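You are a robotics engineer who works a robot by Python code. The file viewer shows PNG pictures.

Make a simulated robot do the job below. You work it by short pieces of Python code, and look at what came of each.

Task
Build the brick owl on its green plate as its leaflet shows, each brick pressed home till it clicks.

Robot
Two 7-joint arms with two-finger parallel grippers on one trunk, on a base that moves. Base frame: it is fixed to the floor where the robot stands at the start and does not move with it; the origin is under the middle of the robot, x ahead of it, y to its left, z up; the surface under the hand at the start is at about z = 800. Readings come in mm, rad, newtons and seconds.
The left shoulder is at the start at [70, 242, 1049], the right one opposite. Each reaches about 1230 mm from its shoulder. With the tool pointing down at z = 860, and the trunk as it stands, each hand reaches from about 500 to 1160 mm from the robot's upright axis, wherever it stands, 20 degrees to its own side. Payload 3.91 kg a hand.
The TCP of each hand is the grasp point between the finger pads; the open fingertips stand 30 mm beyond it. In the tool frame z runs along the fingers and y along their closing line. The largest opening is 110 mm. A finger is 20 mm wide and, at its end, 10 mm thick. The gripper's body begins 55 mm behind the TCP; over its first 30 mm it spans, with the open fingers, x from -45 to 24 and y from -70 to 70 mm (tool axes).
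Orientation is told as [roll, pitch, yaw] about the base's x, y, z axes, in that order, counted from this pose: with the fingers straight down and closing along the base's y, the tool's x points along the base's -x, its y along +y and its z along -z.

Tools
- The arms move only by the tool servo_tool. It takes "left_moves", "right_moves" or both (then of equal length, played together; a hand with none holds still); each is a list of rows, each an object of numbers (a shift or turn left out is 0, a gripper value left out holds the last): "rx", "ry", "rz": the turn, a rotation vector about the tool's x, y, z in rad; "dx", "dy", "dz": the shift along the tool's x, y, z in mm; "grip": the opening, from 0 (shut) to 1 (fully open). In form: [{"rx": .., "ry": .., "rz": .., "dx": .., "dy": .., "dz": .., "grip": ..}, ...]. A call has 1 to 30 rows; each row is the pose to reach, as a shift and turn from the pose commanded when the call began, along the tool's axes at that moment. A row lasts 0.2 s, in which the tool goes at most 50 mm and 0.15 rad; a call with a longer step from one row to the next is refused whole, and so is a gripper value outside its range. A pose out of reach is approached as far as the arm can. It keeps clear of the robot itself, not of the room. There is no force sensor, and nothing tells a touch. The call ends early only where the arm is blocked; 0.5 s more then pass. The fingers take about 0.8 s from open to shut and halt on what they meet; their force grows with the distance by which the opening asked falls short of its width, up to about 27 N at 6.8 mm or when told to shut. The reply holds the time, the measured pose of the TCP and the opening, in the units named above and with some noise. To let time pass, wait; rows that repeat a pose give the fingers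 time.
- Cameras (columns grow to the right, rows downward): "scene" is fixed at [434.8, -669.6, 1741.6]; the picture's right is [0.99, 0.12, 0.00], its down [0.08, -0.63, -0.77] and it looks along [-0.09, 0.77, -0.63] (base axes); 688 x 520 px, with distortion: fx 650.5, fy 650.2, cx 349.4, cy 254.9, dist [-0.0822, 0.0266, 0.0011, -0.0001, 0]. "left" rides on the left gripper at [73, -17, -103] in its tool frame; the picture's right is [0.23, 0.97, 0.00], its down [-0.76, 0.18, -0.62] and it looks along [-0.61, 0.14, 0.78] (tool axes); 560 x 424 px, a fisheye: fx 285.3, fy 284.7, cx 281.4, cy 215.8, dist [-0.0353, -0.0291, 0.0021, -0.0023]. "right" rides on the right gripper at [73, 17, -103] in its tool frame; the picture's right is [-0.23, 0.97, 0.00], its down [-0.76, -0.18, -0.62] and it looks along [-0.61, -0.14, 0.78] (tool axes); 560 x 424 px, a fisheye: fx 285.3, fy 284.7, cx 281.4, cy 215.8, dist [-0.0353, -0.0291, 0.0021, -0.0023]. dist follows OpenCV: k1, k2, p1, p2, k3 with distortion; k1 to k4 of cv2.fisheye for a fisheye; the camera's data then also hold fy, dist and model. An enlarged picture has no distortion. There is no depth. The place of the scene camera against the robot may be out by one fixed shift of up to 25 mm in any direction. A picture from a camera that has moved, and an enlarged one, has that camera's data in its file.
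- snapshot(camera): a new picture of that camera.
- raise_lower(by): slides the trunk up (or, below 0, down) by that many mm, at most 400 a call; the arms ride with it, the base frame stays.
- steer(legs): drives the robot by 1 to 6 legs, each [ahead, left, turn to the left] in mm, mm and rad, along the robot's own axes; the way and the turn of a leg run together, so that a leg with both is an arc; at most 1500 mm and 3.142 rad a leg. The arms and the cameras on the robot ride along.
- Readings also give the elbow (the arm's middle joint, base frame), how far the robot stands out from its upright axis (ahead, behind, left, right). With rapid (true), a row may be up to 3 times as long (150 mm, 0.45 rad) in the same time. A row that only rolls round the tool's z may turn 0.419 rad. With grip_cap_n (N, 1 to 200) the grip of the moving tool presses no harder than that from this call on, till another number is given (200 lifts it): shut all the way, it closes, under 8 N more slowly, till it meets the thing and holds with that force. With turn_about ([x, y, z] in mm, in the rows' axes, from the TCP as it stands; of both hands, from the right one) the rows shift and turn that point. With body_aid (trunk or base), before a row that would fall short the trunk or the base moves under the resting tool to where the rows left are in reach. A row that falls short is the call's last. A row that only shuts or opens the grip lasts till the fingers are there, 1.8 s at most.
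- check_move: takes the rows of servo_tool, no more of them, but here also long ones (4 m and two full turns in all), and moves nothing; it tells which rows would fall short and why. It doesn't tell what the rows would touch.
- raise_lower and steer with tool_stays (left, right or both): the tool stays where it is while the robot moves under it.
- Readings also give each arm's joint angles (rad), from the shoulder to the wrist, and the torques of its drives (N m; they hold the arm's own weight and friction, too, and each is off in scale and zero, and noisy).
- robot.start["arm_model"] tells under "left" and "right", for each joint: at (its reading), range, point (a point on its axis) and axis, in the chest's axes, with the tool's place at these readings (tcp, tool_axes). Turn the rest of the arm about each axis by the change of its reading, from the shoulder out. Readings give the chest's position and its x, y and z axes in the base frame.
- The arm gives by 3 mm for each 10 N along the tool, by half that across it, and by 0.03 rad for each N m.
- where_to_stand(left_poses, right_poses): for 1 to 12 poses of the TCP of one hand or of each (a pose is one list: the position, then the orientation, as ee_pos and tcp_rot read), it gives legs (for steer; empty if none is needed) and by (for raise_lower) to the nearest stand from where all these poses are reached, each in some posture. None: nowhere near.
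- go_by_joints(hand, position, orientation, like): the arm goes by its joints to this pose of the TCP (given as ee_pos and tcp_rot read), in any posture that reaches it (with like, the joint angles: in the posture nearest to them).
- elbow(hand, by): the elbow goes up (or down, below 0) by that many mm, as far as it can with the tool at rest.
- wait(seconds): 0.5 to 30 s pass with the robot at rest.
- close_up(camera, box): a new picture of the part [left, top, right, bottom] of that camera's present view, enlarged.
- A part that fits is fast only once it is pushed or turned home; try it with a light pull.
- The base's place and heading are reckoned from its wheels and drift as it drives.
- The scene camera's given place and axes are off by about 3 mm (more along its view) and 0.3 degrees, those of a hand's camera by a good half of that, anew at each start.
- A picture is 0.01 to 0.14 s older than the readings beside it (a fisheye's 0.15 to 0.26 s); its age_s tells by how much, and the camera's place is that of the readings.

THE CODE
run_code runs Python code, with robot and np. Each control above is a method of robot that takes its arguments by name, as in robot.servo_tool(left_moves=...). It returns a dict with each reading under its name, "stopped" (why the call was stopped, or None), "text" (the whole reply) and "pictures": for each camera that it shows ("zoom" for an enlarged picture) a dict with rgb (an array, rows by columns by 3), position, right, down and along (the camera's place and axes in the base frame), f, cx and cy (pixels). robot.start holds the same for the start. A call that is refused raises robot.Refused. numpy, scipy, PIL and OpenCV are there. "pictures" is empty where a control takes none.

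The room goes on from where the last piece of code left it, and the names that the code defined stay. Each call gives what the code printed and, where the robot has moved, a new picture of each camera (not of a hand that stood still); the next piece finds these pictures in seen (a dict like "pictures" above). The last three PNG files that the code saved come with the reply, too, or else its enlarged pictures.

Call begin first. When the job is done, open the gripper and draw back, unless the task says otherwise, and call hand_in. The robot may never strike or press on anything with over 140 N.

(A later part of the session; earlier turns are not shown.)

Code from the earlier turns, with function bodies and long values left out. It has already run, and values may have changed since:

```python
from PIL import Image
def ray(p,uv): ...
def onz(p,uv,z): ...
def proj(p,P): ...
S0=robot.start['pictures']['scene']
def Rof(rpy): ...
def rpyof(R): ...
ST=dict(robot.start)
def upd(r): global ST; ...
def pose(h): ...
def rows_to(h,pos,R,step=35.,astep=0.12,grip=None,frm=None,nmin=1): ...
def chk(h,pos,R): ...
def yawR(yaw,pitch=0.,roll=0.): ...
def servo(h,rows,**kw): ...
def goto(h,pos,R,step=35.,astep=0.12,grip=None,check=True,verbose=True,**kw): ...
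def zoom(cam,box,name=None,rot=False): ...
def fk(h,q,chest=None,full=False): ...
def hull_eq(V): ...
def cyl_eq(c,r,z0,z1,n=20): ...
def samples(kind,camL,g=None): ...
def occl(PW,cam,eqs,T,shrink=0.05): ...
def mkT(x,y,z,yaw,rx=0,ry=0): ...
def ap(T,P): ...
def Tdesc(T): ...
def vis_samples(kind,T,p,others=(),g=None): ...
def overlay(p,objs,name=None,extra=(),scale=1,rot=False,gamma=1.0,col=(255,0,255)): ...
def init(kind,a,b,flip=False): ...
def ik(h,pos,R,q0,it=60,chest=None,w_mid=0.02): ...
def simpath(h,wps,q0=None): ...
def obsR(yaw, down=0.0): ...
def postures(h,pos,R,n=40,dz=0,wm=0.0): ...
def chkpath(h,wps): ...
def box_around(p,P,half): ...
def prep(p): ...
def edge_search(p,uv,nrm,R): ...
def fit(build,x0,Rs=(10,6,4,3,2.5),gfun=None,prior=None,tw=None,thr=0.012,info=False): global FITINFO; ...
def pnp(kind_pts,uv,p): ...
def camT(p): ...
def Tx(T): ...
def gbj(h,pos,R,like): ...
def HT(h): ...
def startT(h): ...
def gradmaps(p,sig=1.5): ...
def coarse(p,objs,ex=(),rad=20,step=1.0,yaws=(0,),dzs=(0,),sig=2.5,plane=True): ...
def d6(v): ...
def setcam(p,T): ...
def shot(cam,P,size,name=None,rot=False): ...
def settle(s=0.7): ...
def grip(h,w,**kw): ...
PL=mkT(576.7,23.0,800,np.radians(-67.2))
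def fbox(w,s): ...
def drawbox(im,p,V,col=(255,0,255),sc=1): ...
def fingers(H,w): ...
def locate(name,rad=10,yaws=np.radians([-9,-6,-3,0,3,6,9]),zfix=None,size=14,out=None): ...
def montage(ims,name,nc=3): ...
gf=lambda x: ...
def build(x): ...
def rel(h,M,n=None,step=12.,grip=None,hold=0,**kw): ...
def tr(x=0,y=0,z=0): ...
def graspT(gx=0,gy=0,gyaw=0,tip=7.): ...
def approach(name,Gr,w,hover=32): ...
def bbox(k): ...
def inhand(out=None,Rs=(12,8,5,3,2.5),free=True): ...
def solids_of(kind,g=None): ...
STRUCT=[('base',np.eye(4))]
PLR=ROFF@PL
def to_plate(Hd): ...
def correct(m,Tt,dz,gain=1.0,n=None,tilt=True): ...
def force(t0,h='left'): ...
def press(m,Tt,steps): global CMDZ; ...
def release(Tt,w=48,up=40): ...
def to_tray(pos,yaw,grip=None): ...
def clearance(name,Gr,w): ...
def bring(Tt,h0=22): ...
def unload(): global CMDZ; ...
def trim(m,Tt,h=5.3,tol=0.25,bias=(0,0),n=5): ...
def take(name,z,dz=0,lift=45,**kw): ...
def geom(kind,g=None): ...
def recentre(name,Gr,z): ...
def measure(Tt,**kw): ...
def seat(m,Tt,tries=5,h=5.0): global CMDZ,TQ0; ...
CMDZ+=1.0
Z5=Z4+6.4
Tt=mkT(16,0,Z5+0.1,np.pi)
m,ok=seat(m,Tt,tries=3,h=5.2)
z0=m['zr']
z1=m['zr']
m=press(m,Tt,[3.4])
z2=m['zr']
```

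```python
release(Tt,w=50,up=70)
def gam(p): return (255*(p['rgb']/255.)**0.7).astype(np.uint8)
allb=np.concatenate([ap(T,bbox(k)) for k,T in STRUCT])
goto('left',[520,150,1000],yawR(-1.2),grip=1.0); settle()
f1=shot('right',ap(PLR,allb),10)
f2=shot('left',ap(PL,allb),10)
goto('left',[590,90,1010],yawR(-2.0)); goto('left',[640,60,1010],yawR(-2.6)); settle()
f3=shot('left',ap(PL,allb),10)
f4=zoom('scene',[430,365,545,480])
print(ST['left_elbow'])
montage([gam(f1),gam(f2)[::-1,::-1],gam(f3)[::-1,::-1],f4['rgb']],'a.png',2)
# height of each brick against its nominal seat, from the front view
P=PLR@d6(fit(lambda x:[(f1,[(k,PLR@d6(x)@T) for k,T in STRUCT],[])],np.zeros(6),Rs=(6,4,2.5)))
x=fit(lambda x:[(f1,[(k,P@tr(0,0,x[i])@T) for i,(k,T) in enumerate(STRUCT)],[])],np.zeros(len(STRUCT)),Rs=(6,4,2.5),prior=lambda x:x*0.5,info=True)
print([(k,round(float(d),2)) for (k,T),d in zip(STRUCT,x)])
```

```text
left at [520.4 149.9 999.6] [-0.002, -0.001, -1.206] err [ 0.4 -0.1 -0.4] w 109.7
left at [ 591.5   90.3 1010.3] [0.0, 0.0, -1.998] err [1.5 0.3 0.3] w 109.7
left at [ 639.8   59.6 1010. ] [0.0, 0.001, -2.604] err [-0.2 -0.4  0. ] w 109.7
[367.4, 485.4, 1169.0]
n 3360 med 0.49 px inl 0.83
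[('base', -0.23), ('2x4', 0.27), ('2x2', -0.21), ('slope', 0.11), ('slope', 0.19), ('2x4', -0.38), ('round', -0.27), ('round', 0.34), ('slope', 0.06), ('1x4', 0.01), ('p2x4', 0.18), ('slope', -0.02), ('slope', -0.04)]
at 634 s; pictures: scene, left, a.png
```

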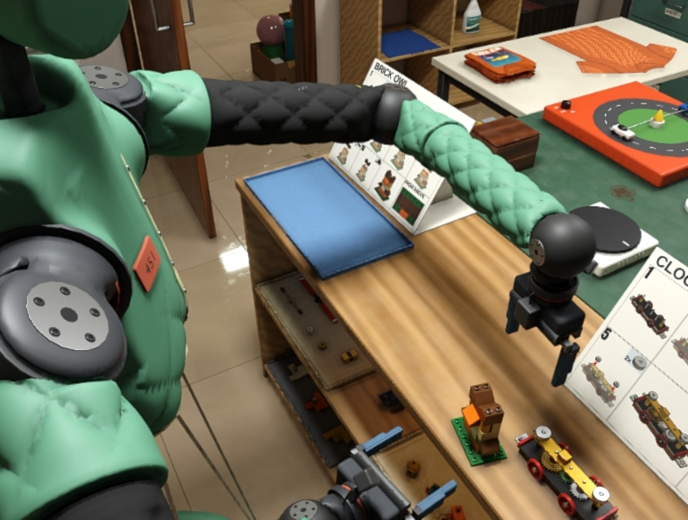

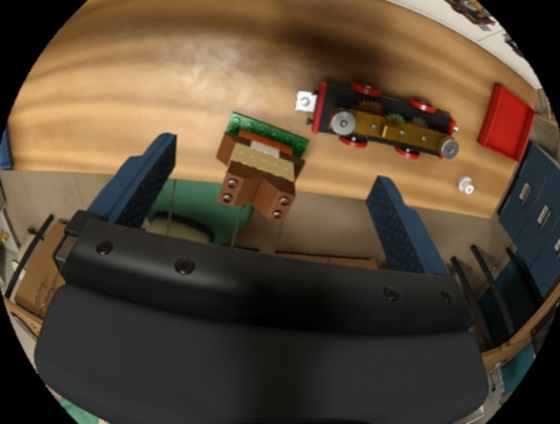

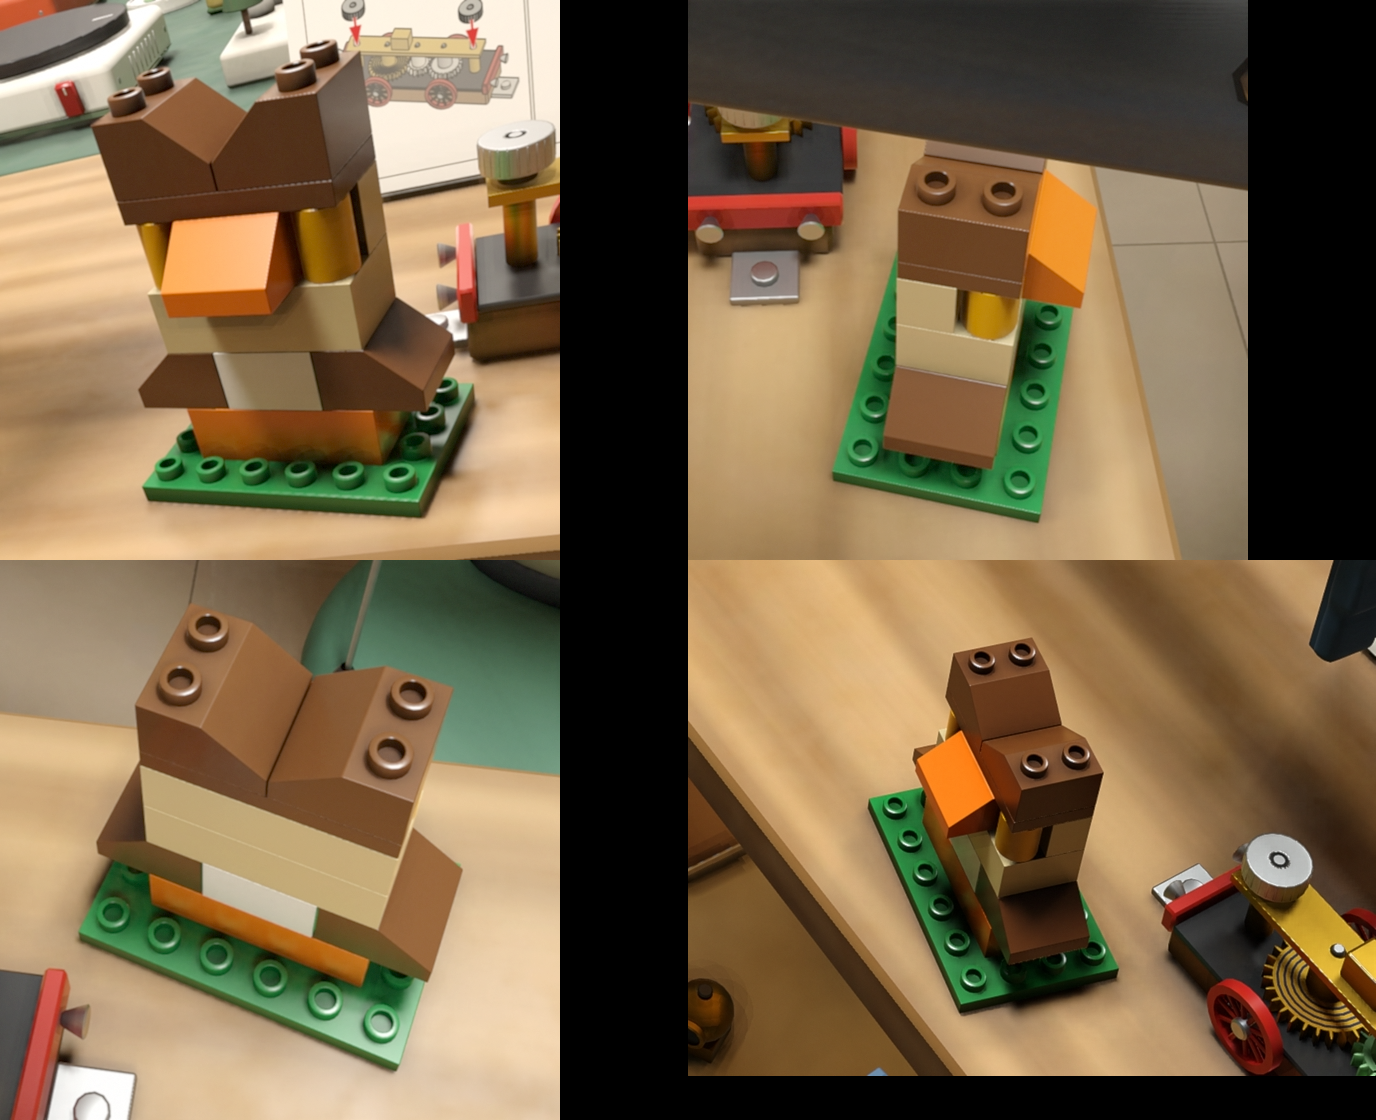

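```python
goto('left',[540,200,1080],yawR(-1.6)); goto('left',[450,300,1100],yawR(-0.8))
goto('right',[470,-140,940],obsR(0.78,0.1)); goto('right',[530,-220,1020],obsR(0.78,0.1)); settle(2)
print(ST['left_grip_width'],ST['right_grip_width'],ST['right_elbow'])
s=robot.snapshot(camera='scene')['pictures']['scene']
Image.fromarray(np.hstack([S0['rgb'],s['rgb']])).save('a.png')
f4=zoom('scene',[430,365,545,480],'b.png')
```

```text
left at [ 539.3  198.8 1080.6] [0.006, 0.001, -1.603] err [-0.7 -1.2  0.6] w 109.7
left at [ 450.5  300.1 1101.6] [-0.001, 0.002, -0.802] err [0.5 0.1 1.6] w 109.7
right at [ 468.7 -140.3  938.3] [-0.002, 1.472, -2.363] err [-1.3 -0.3 -1.7] w 110.0
right at [ 530.7 -218.7 1021.5] [-0.027, 1.467, -2.389] err [0.7 1.3 1.5] w 110.0
109.7 110.0 [305.4, -796.9, 1257.7]
at 645 s; pictures: scene, right, left, a.png, b.png
```

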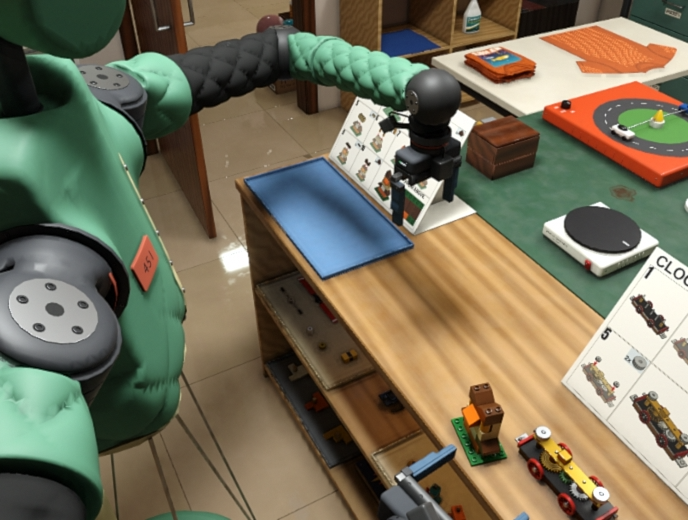

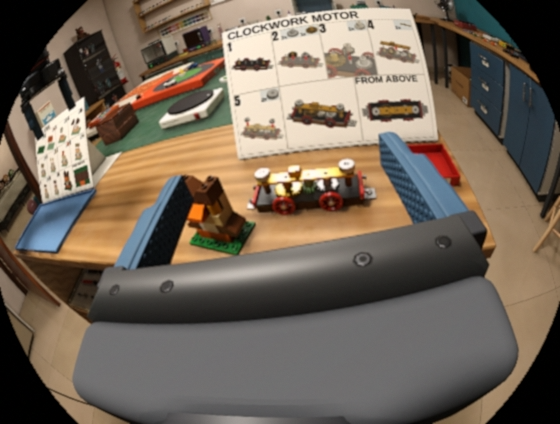

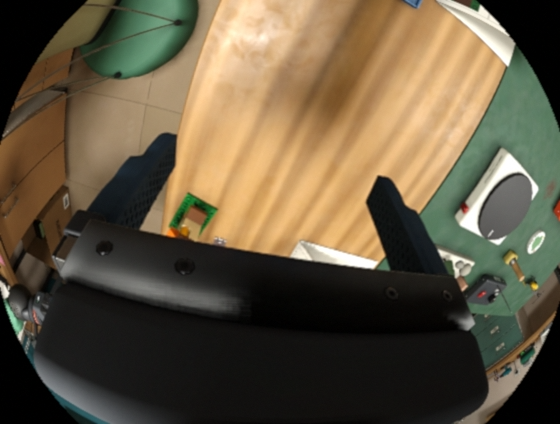

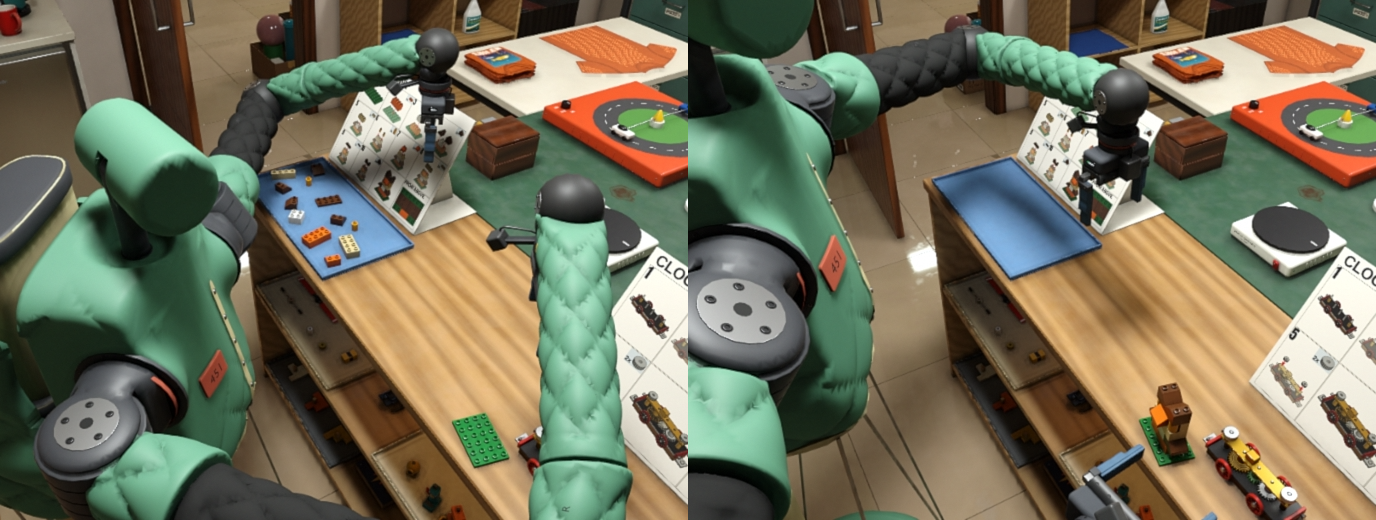

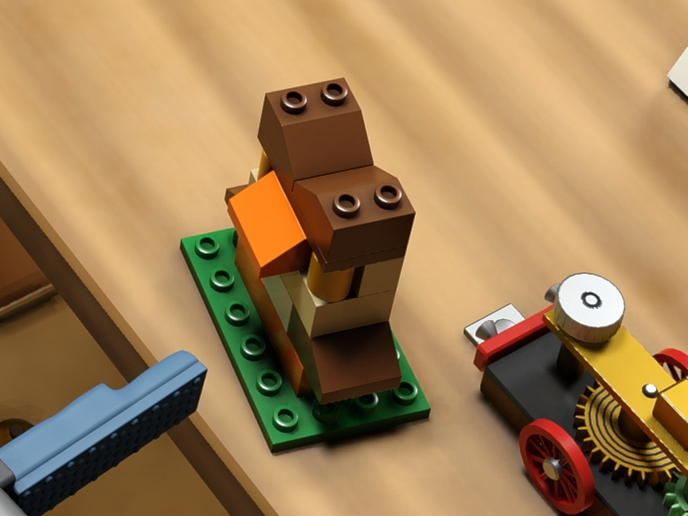

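Request:
hand_in()

```text
Handed in.
```

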